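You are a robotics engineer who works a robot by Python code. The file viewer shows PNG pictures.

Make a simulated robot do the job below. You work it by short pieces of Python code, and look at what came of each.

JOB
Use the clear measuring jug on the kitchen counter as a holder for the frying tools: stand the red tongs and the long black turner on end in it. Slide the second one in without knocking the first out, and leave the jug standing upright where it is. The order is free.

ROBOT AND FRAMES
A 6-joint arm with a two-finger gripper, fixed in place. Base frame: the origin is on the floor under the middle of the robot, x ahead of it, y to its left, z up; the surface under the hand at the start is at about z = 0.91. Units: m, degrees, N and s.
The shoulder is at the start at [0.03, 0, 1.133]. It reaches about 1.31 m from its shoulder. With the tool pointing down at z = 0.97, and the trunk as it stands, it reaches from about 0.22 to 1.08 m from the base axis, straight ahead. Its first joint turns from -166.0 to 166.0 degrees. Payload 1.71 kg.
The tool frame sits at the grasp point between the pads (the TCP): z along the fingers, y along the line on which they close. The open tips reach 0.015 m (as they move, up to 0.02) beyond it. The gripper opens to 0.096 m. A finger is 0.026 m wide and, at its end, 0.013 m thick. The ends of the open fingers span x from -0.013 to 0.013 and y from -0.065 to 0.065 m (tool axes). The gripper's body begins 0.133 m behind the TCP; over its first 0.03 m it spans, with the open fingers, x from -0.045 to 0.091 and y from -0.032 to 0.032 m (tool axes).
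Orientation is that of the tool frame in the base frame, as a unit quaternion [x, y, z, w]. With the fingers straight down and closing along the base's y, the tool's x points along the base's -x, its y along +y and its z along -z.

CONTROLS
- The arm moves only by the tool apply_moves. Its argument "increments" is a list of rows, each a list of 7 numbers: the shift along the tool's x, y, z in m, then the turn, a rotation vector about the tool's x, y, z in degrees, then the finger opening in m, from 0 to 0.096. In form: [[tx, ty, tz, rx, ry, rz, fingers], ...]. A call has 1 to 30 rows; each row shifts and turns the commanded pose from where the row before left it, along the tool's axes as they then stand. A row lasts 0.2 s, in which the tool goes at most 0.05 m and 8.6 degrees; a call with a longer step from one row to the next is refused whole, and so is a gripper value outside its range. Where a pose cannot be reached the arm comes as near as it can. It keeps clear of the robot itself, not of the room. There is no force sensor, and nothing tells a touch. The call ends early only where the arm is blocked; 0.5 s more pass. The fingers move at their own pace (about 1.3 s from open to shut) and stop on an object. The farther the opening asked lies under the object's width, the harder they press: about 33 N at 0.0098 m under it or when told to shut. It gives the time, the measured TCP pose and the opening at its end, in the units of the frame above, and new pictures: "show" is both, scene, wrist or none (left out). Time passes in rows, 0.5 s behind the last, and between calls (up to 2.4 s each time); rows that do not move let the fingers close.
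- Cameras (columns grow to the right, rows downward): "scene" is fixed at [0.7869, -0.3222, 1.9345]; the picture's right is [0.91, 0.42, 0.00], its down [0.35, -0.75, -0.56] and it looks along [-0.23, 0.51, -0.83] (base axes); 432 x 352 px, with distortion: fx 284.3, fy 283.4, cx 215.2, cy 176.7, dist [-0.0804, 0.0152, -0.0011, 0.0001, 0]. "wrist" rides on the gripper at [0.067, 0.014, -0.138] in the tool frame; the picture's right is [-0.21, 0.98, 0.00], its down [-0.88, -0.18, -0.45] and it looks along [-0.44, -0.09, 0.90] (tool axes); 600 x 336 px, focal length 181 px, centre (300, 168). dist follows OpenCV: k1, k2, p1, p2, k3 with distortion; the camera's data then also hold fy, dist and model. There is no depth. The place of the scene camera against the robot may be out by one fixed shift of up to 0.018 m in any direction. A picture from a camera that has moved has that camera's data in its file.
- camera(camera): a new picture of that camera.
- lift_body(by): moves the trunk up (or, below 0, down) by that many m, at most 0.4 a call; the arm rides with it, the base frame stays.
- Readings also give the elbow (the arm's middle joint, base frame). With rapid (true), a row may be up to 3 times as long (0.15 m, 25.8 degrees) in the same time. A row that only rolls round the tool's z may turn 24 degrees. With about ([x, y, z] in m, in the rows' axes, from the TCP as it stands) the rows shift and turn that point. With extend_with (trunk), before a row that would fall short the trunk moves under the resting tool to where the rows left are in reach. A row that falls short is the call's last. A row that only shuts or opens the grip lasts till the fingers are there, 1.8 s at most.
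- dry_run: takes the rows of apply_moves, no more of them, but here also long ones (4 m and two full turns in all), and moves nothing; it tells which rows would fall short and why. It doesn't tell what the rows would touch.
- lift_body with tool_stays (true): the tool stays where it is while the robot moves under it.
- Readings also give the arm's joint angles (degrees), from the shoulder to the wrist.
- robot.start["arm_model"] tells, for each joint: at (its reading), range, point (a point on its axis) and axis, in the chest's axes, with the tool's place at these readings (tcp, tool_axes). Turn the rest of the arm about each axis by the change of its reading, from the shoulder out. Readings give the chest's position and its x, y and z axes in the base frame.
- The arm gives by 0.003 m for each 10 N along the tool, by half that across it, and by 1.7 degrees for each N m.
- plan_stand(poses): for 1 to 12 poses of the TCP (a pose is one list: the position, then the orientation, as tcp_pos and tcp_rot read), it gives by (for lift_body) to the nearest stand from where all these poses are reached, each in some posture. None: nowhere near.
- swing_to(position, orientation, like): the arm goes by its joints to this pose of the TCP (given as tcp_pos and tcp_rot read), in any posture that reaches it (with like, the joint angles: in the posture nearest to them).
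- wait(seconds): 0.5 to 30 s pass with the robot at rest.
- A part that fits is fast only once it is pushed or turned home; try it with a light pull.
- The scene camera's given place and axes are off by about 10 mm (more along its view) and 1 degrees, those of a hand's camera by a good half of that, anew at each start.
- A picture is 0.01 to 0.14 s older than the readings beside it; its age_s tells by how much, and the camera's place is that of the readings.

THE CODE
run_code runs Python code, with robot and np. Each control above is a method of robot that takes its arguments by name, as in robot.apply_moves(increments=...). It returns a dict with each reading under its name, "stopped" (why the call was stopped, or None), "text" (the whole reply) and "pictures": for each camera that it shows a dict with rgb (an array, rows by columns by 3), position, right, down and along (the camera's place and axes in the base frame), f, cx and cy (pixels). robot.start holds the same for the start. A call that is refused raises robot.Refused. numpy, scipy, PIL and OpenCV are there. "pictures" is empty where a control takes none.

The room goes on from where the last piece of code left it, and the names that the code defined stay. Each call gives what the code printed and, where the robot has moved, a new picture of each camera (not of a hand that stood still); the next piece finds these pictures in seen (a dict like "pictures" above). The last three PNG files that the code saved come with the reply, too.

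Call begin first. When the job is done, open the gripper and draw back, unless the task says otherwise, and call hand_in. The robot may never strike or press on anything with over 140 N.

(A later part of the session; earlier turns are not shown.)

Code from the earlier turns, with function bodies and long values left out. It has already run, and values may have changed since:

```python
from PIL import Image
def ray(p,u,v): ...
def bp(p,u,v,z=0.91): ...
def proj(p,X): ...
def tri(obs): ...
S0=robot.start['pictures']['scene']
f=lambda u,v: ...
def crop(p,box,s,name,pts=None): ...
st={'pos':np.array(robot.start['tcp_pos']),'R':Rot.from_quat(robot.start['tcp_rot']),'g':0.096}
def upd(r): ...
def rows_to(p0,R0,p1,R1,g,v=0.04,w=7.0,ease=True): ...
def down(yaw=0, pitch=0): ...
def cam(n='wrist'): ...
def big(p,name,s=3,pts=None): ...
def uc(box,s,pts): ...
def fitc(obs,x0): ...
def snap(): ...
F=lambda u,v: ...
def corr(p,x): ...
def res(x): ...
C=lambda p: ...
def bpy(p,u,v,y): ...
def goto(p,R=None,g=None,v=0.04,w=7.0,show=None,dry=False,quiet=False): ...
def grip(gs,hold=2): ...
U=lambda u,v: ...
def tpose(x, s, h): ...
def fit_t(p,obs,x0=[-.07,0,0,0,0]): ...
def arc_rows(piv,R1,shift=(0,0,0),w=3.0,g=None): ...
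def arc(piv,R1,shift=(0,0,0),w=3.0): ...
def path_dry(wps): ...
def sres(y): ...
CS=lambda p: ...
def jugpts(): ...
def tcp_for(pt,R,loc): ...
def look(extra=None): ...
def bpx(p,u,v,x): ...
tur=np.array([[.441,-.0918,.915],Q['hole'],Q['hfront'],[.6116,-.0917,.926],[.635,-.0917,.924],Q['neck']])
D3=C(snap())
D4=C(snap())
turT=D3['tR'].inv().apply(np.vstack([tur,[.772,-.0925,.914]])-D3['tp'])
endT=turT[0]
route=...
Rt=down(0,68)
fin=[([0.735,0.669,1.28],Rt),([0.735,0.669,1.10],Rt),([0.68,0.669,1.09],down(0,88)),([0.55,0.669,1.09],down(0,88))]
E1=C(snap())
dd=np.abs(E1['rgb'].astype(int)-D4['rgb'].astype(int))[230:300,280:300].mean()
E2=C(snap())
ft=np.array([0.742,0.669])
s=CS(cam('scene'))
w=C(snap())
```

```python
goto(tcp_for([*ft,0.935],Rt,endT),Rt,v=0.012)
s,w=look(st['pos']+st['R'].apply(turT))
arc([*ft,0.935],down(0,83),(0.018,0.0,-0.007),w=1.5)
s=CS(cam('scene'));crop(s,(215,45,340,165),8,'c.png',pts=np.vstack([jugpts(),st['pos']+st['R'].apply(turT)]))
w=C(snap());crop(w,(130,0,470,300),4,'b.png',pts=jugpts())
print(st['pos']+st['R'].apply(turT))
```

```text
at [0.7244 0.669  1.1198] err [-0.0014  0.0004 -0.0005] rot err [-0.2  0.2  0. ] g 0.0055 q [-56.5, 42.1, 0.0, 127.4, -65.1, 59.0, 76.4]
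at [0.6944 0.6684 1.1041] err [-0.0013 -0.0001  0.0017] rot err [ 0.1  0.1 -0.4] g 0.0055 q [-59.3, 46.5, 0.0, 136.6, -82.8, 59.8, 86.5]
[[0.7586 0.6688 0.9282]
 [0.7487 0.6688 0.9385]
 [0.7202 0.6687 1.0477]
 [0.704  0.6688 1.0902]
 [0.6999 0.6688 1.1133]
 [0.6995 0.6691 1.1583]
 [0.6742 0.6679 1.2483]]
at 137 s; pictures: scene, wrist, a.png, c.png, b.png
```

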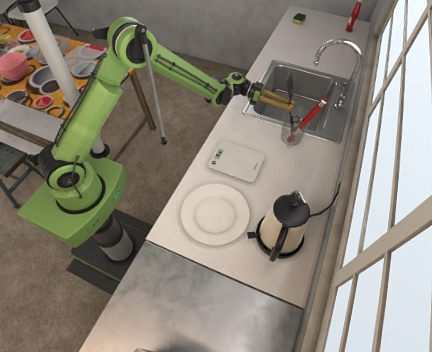

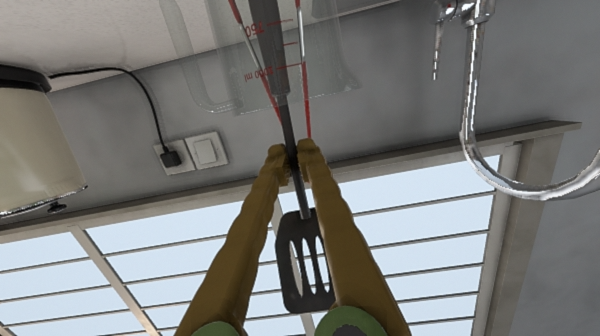

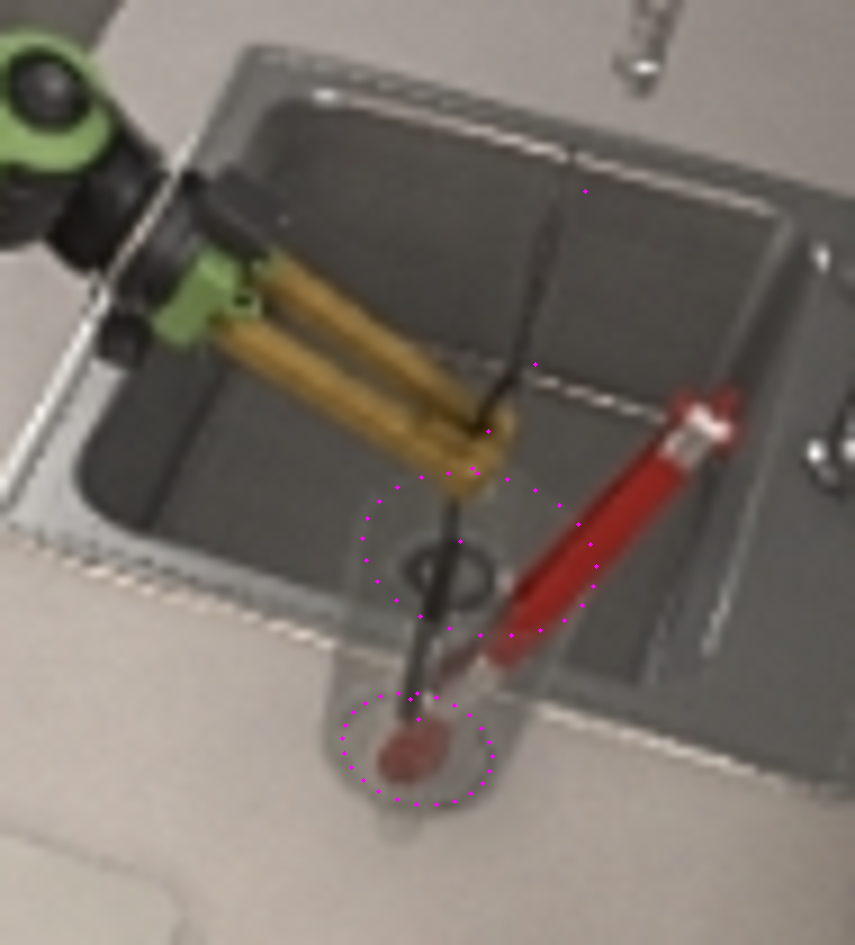

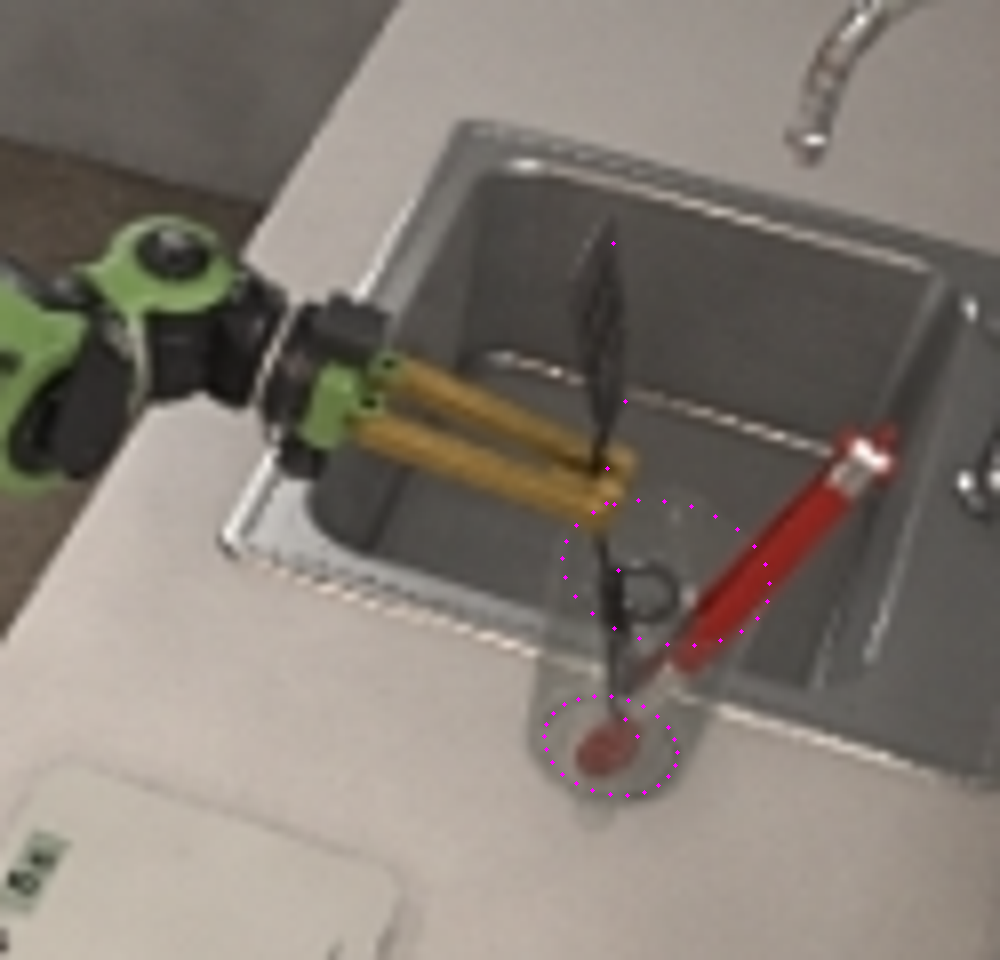

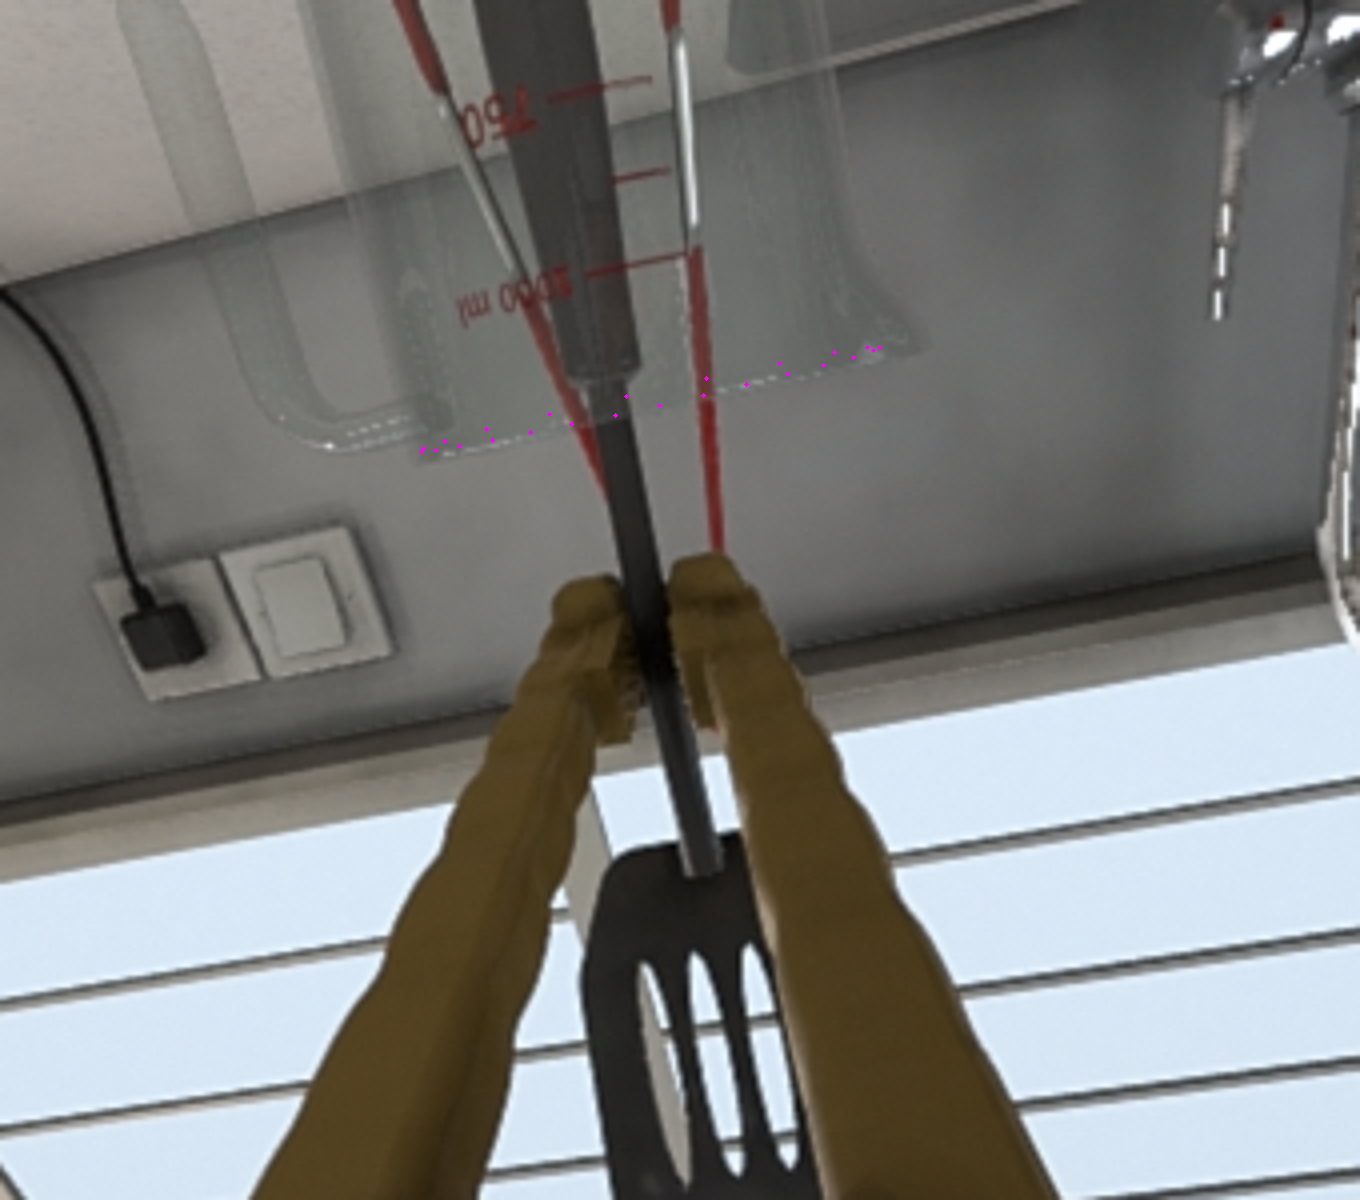

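```python
e0=st['pos']+st['R'].apply(endT)
arc(e0,down(0,90),np.array([0.765,0.6705,0.922])-e0,w=1.0)
goto(tcp_for([0.765,0.6705,0.9165],down(0,90),endT),down(0,90),v=0.002)
s=CS(cam('scene'));crop(s,(205,45,340,165),8,'a.png',pts=np.vstack([jugpts(),st['pos']+st['R'].apply(turT)]))
w=C(snap());crop(w,(130,0,470,336),4,'b.png',pts=jugpts())
```

```text
at [0.6819 0.6696 1.088 ] err [ 0.0013 -0.0005  0.0003] rot err [-0.1 -0.   0.2] g 0.0055 q [-60.3, 49.9, 0.0, 141.3, -91.0, 60.0, 90.5]
at [0.6815 0.6707 1.0823] err [0.0009 0.0006 0.0001] rot err [-0.1 -0.   0.4] g 0.0055 q [-60.3, 50.4, 0.0, 141.7, -91.0, 60.0, 90.5]
at 140 s; pictures: scene, wrist, a.png, b.png
```

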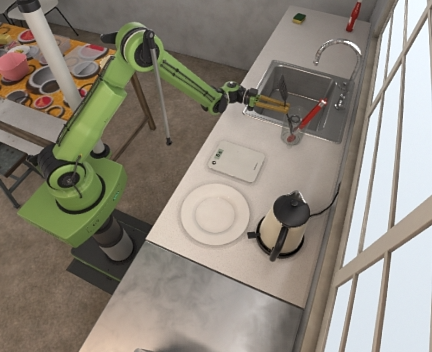

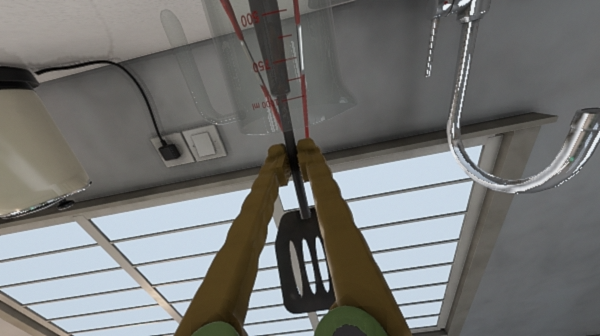

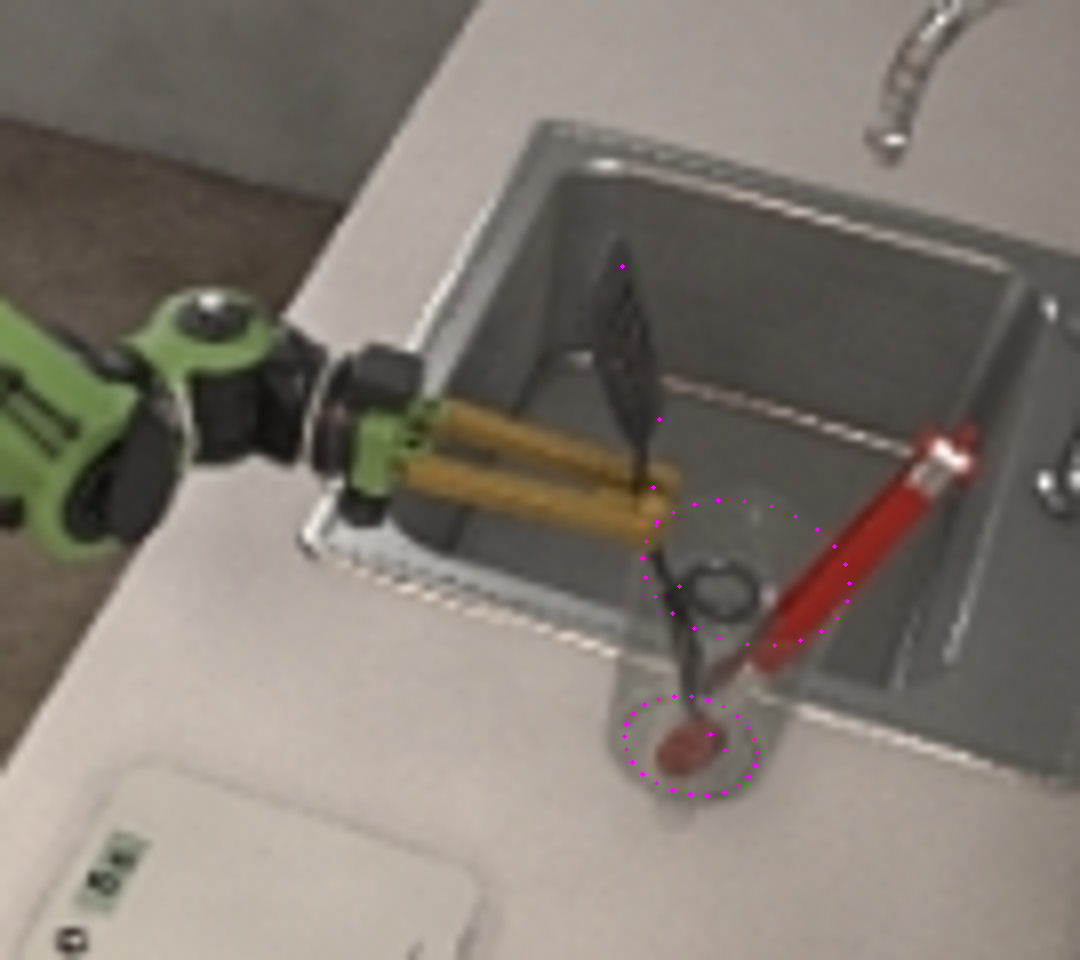

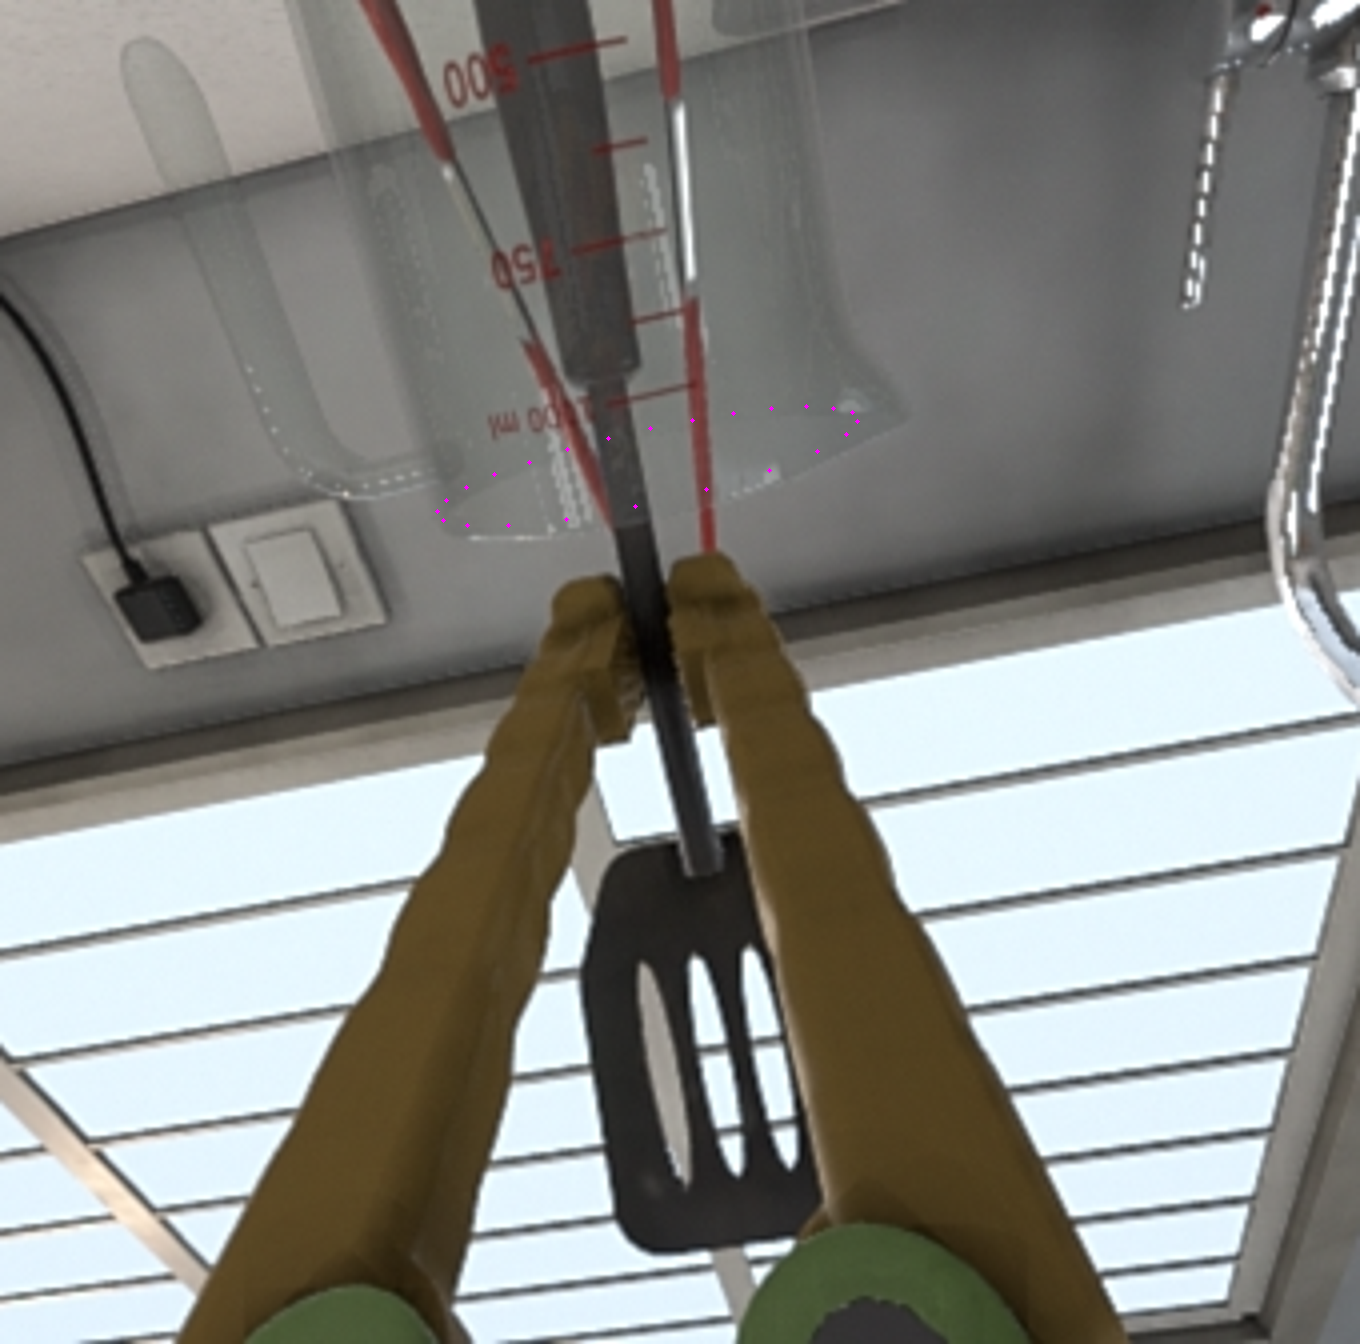

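```python
grip([0.004,0.008,0.012],6)
s=CS(cam('scene'));crop(s,(205,45,340,165),8,'a.png',pts=jugpts())
w=C(snap());crop(w,(130,0,470,336),4,'b.png')
```

```text
grip 0.012 -> 0.0122 [0.6811, 0.6704, 1.0825] None
at 142 s; pictures: scene, wrist, a.png, b.png
```

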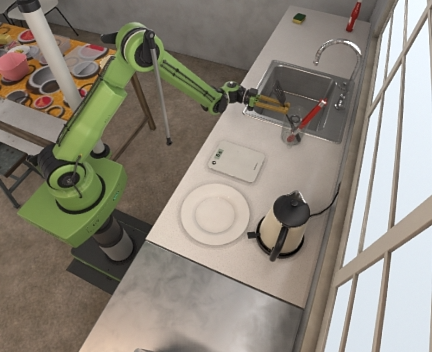

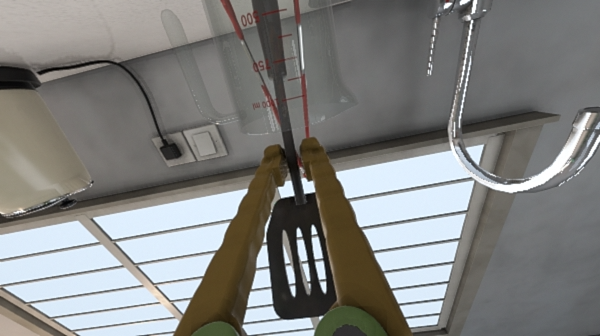

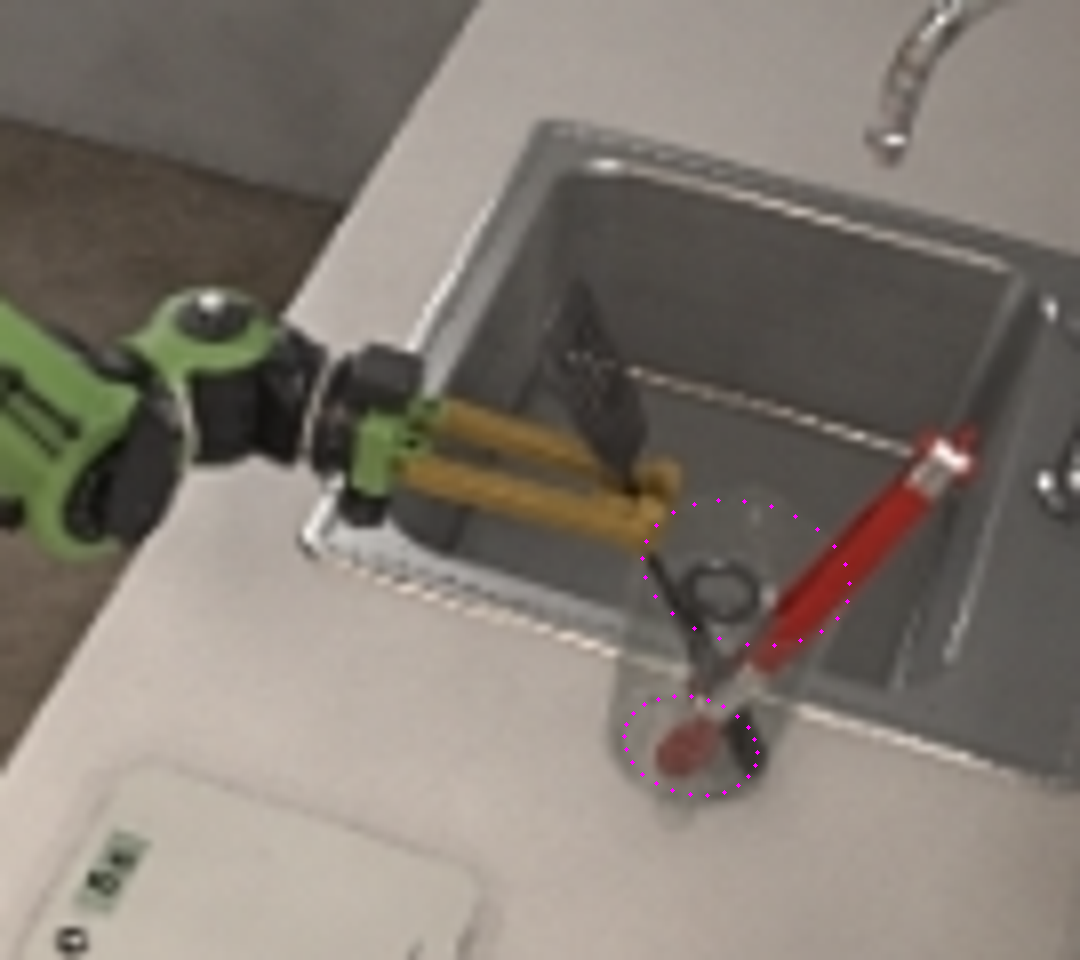

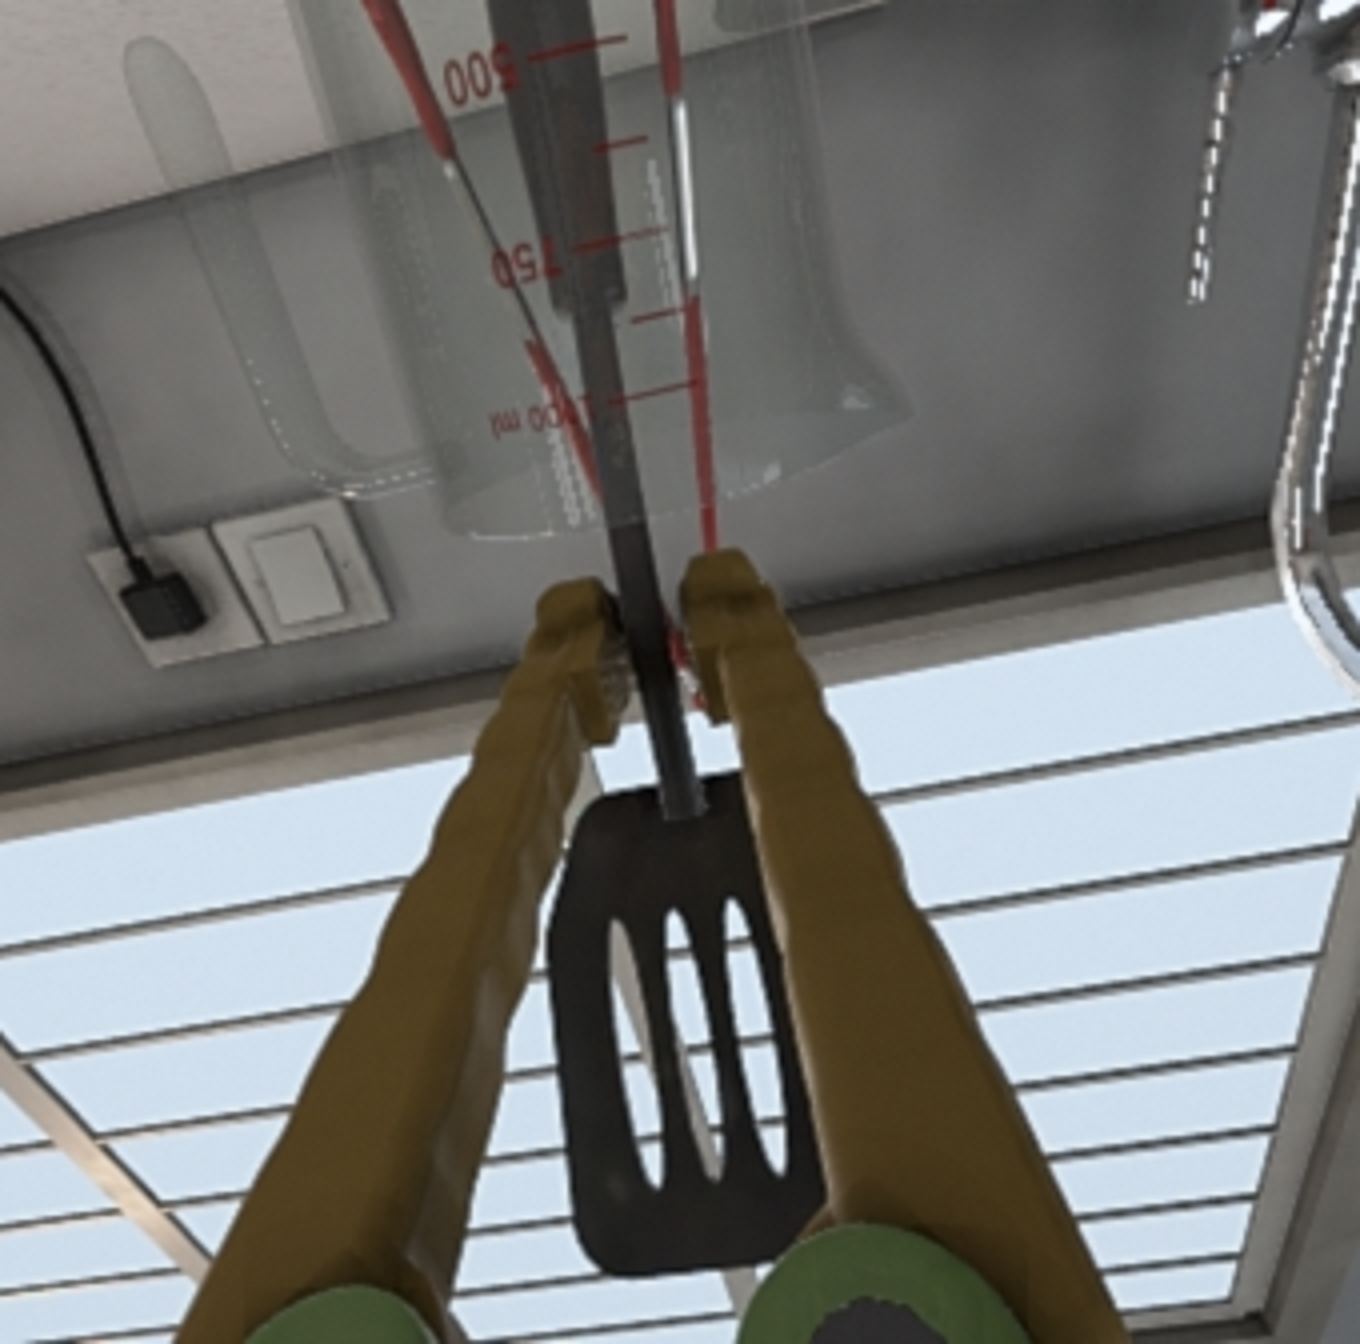

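```python
grip([0.016,0.02,0.026,0.034,0.042,0.05],5)
robot.wait(seconds=2)
s=CS(cam('scene'));crop(s,(205,45,340,165),8,'a.png',pts=jugpts())
w=C(snap());crop(w,(130,0,470,336),3,'b.png')
```

```text
grip 0.05 -> 0.05 [0.681, 0.6702, 1.0823] None
at 148 s; pictures: scene, wrist, a.png, b.png
```

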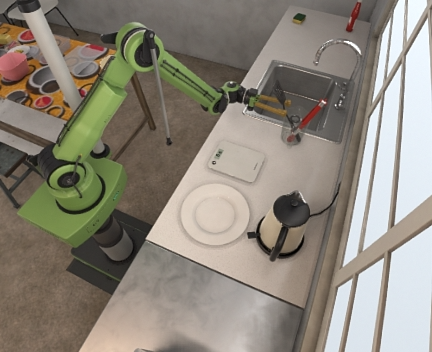

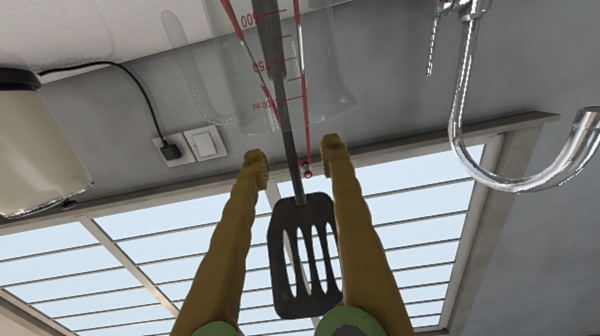

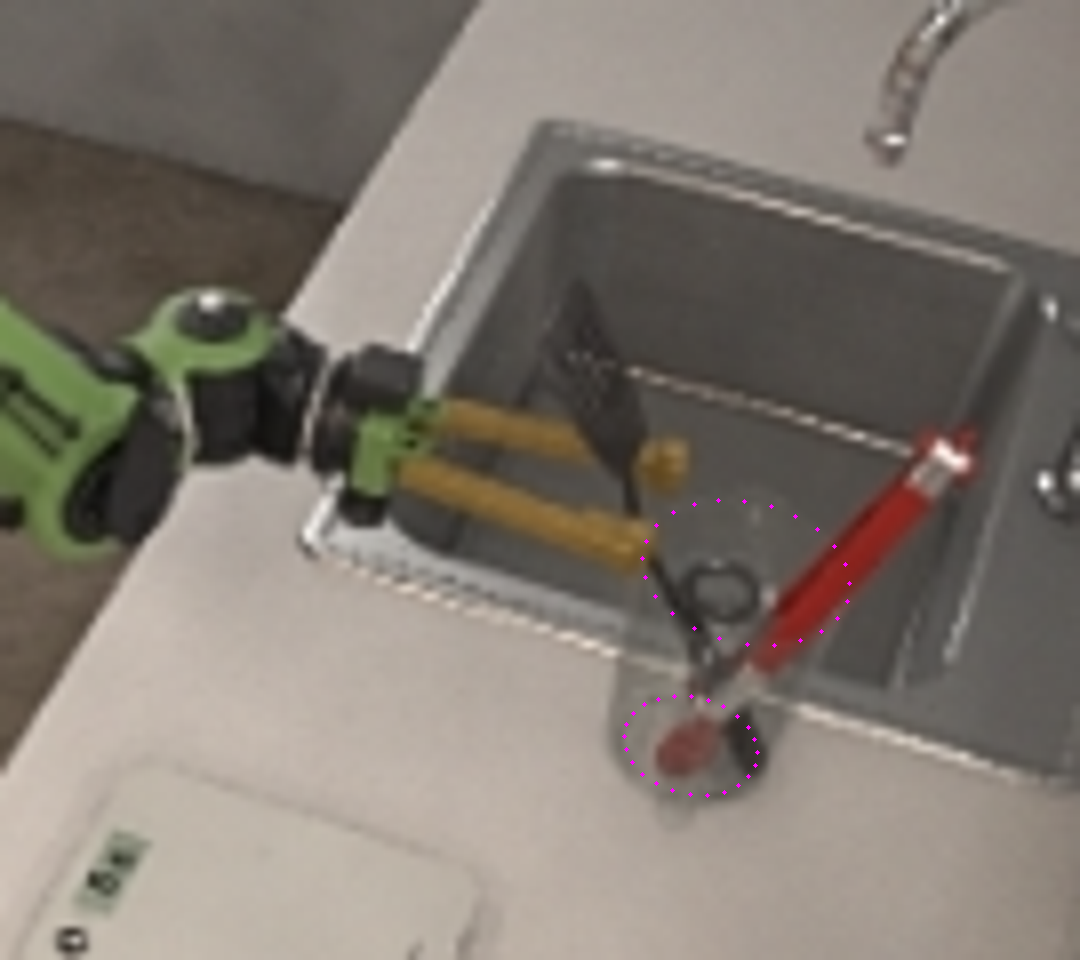

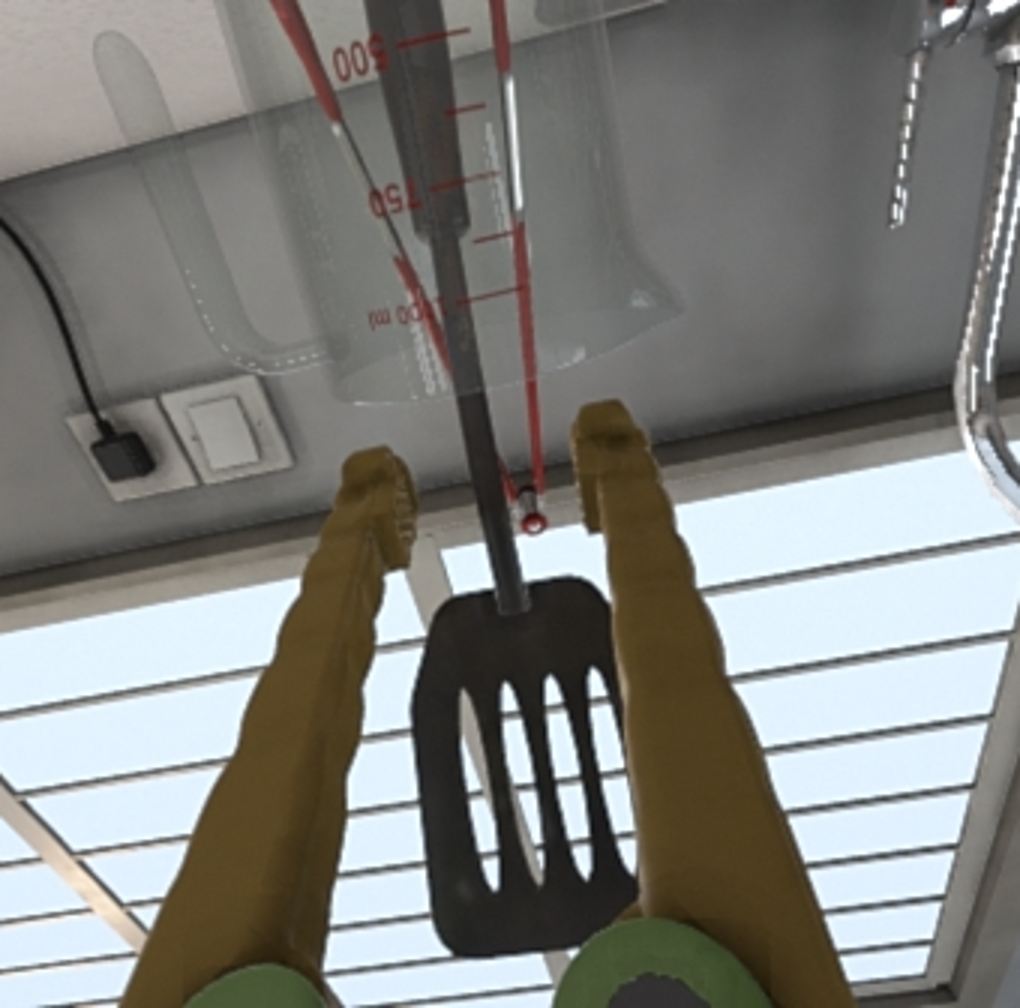

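```python
path_dry([([0.52,0.67,1.085],down(0,90)),([0.50,0.66,1.15],down(0,50))])
goto([0.52,0.67,1.085],down(0,90),v=0.015)
goto([0.50,0.66,1.15],down(0,50),g=0.096,v=0.02,w=4)
F1=C(snap());crop(F1,(170,20,430,320),4,'a.png',pts=jugpts())
s=CS(cam('scene'));crop(s,(225,60,340,165),8,'b.png',pts=jugpts())
```

```text
6 every row is in reach
at [0.5194 0.6692 1.0851] err [-0.0006 -0.0008  0.0001] rot err [ 0.3 -0.   0.2] g 0.05 q [-71.7, 46.1, 0.0, 147.8, -91.0, 71.7, 90.6]
at [0.5002 0.6602 1.1509] err [0.0002 0.0002 0.0009] rot err [ 0.1 -0.1 -0.3] g 0.0958 q [-68.8, 27.2, 0.0, 124.4, -49.0, 73.8, 76.7]
at 154 s; pictures: scene, wrist, a.png, b.png
```

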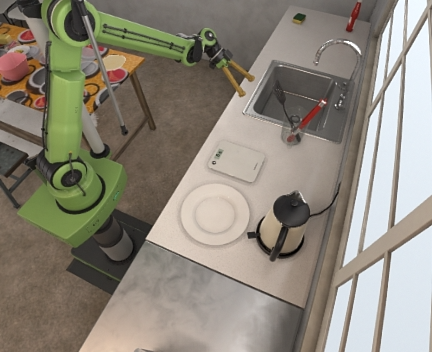

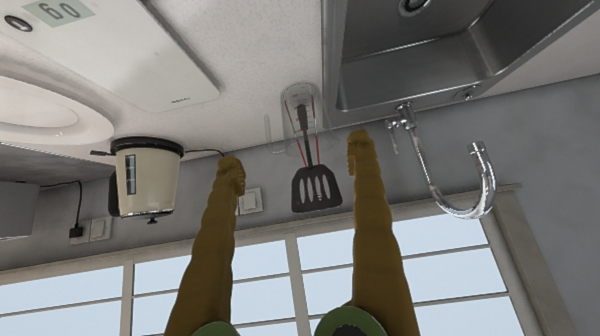

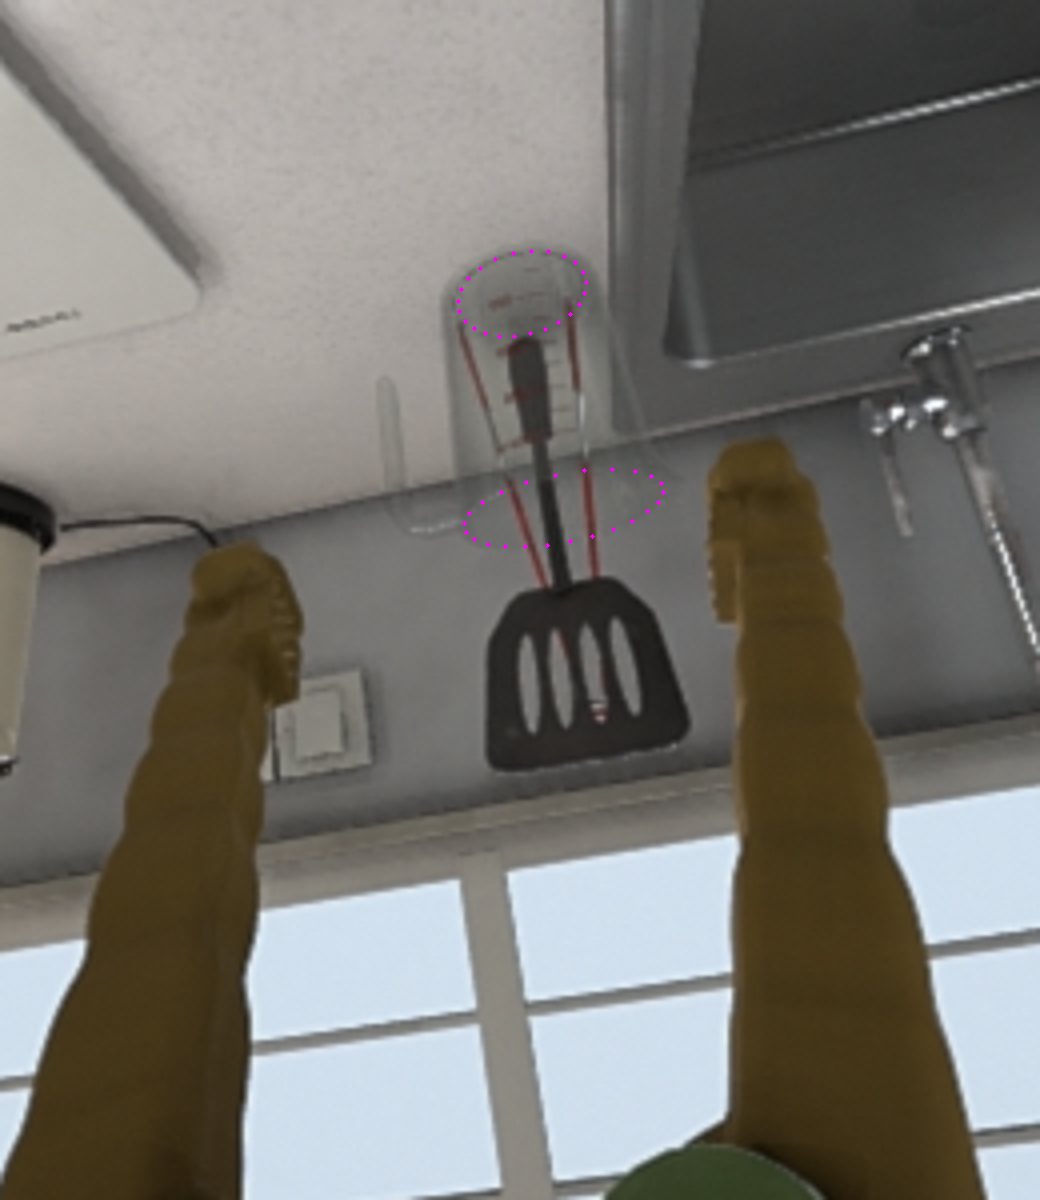

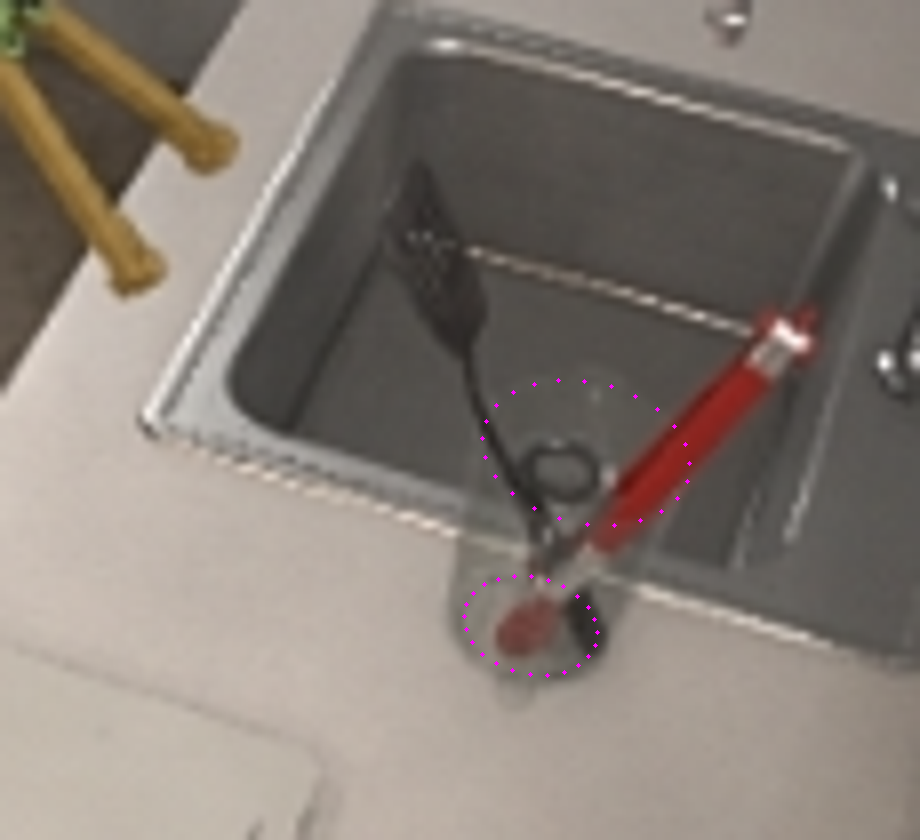

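```python
goto([0.52,0.55,1.25],down(0,10),v=0.03)
goto([0.62,0.42,1.24],down(65,20),v=0.03)
G1=C(snap());s1=cam('scene')
robot.wait(seconds=15)
G2=C(snap());s2=cam('scene')
im=Image.fromarray(G2['rgb']).rotate(180).crop((130,20,470,300)).resize((1360,1120),Image.BICUBIC);im.save('a.png')
print('wrist change',np.percentile(np.abs(G1['rgb'].astype(int)-G2['rgb'].astype(int)).max(2),[50,99,99.9]))
goto([0.56,0.23,1.32],down(0,0),v=0.03)
s3=cam('scene')
d=np.abs(s3['rgb'].astype(int)-S0['rgb'].astype(int)).max(2)
Image.fromarray(np.hstack([s3['rgb'],np.repeat(np.clip(d*4,0,255).astype(np.uint8)[...,None],3,2)])).resize((432*4,352*2)).save('b.png')
print('jug region change',np.abs(s3['rgb'].astype(int)-s['rgb'].astype(int))[75:150,268:335].max())
```

```text
at [0.5181 0.5506 1.2504] err [-0.0019  0.0006  0.0004] rot err [ 0.1 -0.1  0. ] g 0.0958 q [-52.5, 16.7, 0.0, 103.3, -8.7, 83.3, 53.0]
at [0.6195 0.42   1.2389] err [-0.0005  0.     -0.0011] rot err [ 0.3 -0.  -0.2] g 0.0958 q [-32.8, 10.5, 0.0, 107.6, 10.6, 72.3, -33.9]
wrist change [ 7. 22. 58.]
at [0.5601 0.2301 1.319 ] err [ 0.0001  0.0001 -0.001 ] rot err [ 0.  -0.2  0. ] g 0.0958 q [-24.5, -0.4, 0.0, 96.5, -0.4, 88.9, 24.5]
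jug region change 63
at 176 s; pictures: scene, wrist, a.png, b.png
```

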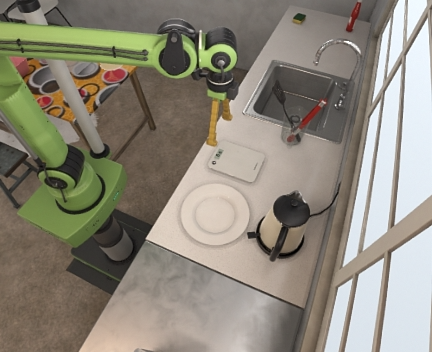

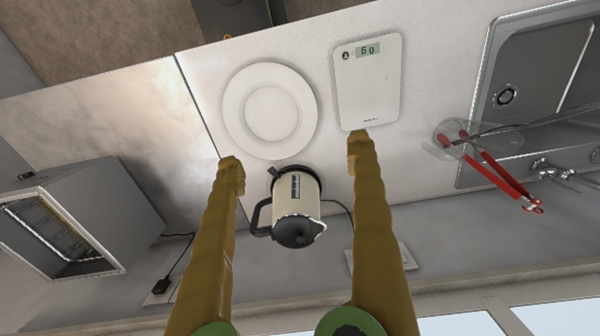

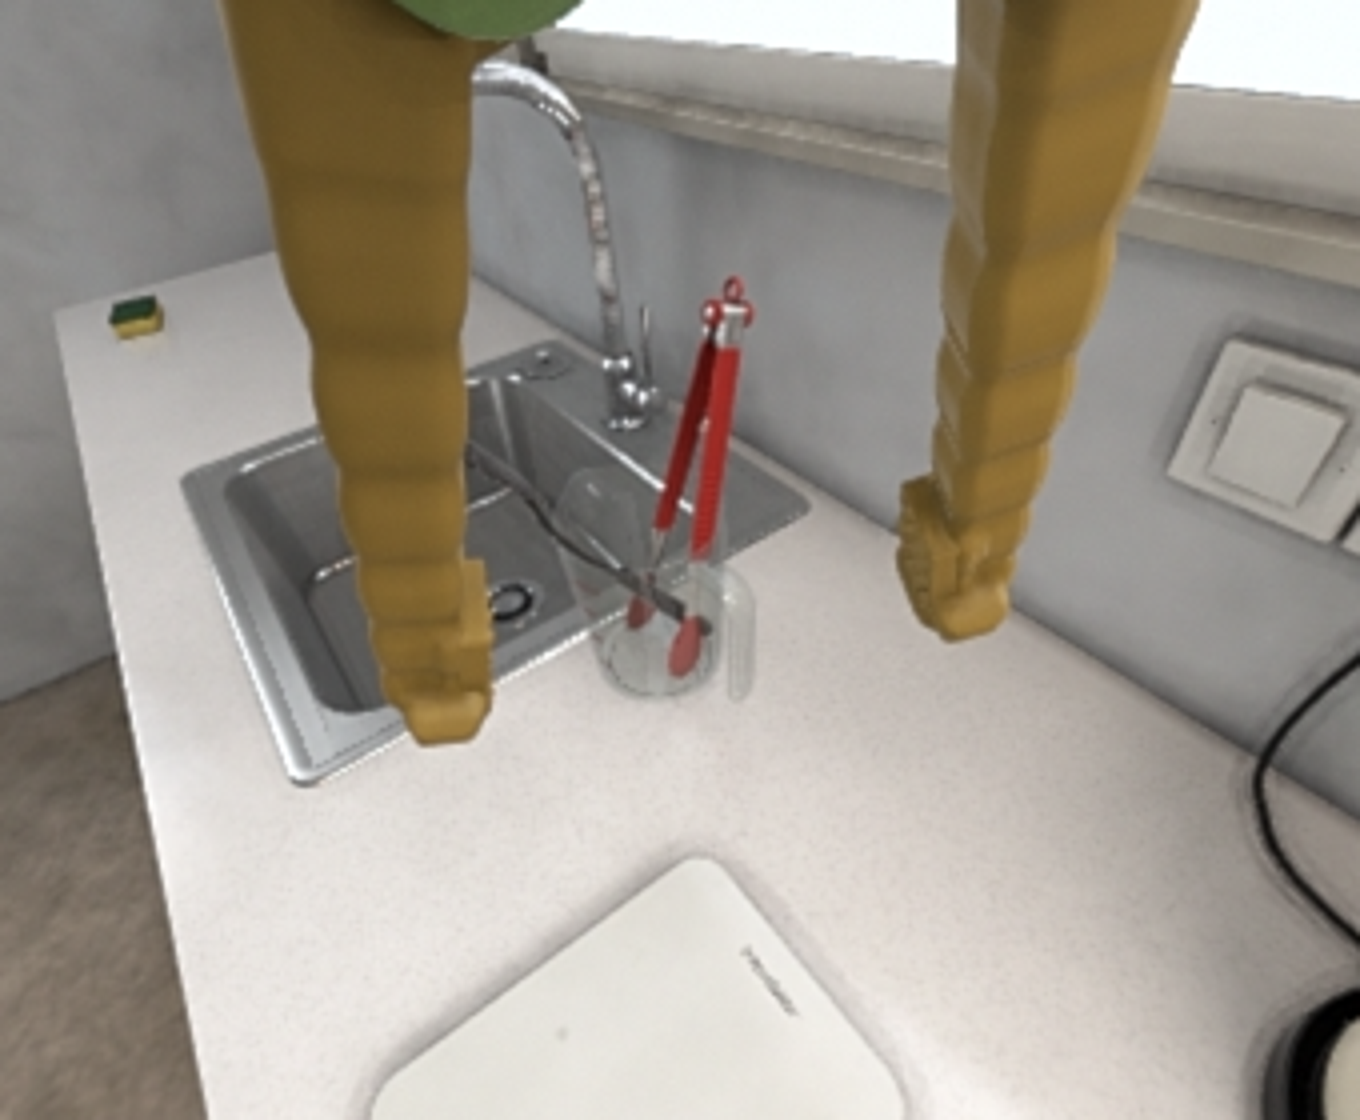

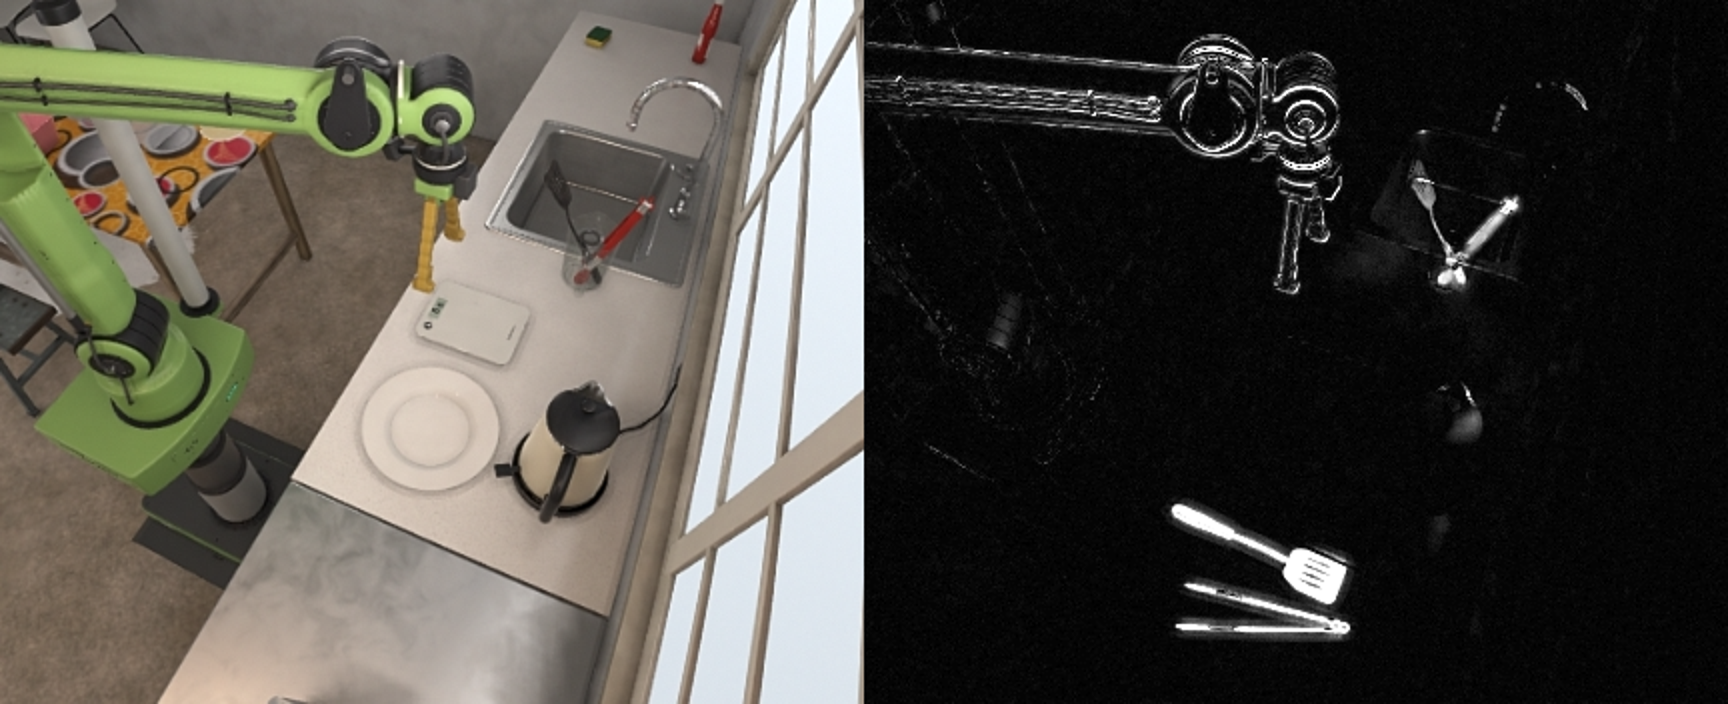

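```python
robot.wait(seconds=20);s4=cam('scene')
L=[s,s1,s2,s3,s4]
Image.fromarray(np.hstack([x['rgb'][72:152,268:333] for x in L])).resize((65*5*5,80*5),Image.BICUBIC).save('a.png')
Image.fromarray(np.hstack([np.clip(np.abs(x['rgb'].astype(int)-s4['rgb']).max(2)[72:152,268:333]*4,0,255).astype(np.uint8) for x in L])).resize((65*5*5,80*5)).save('b.png')
```

```text
at 196 s; pictures: scene, wrist, a.png, b.png
```

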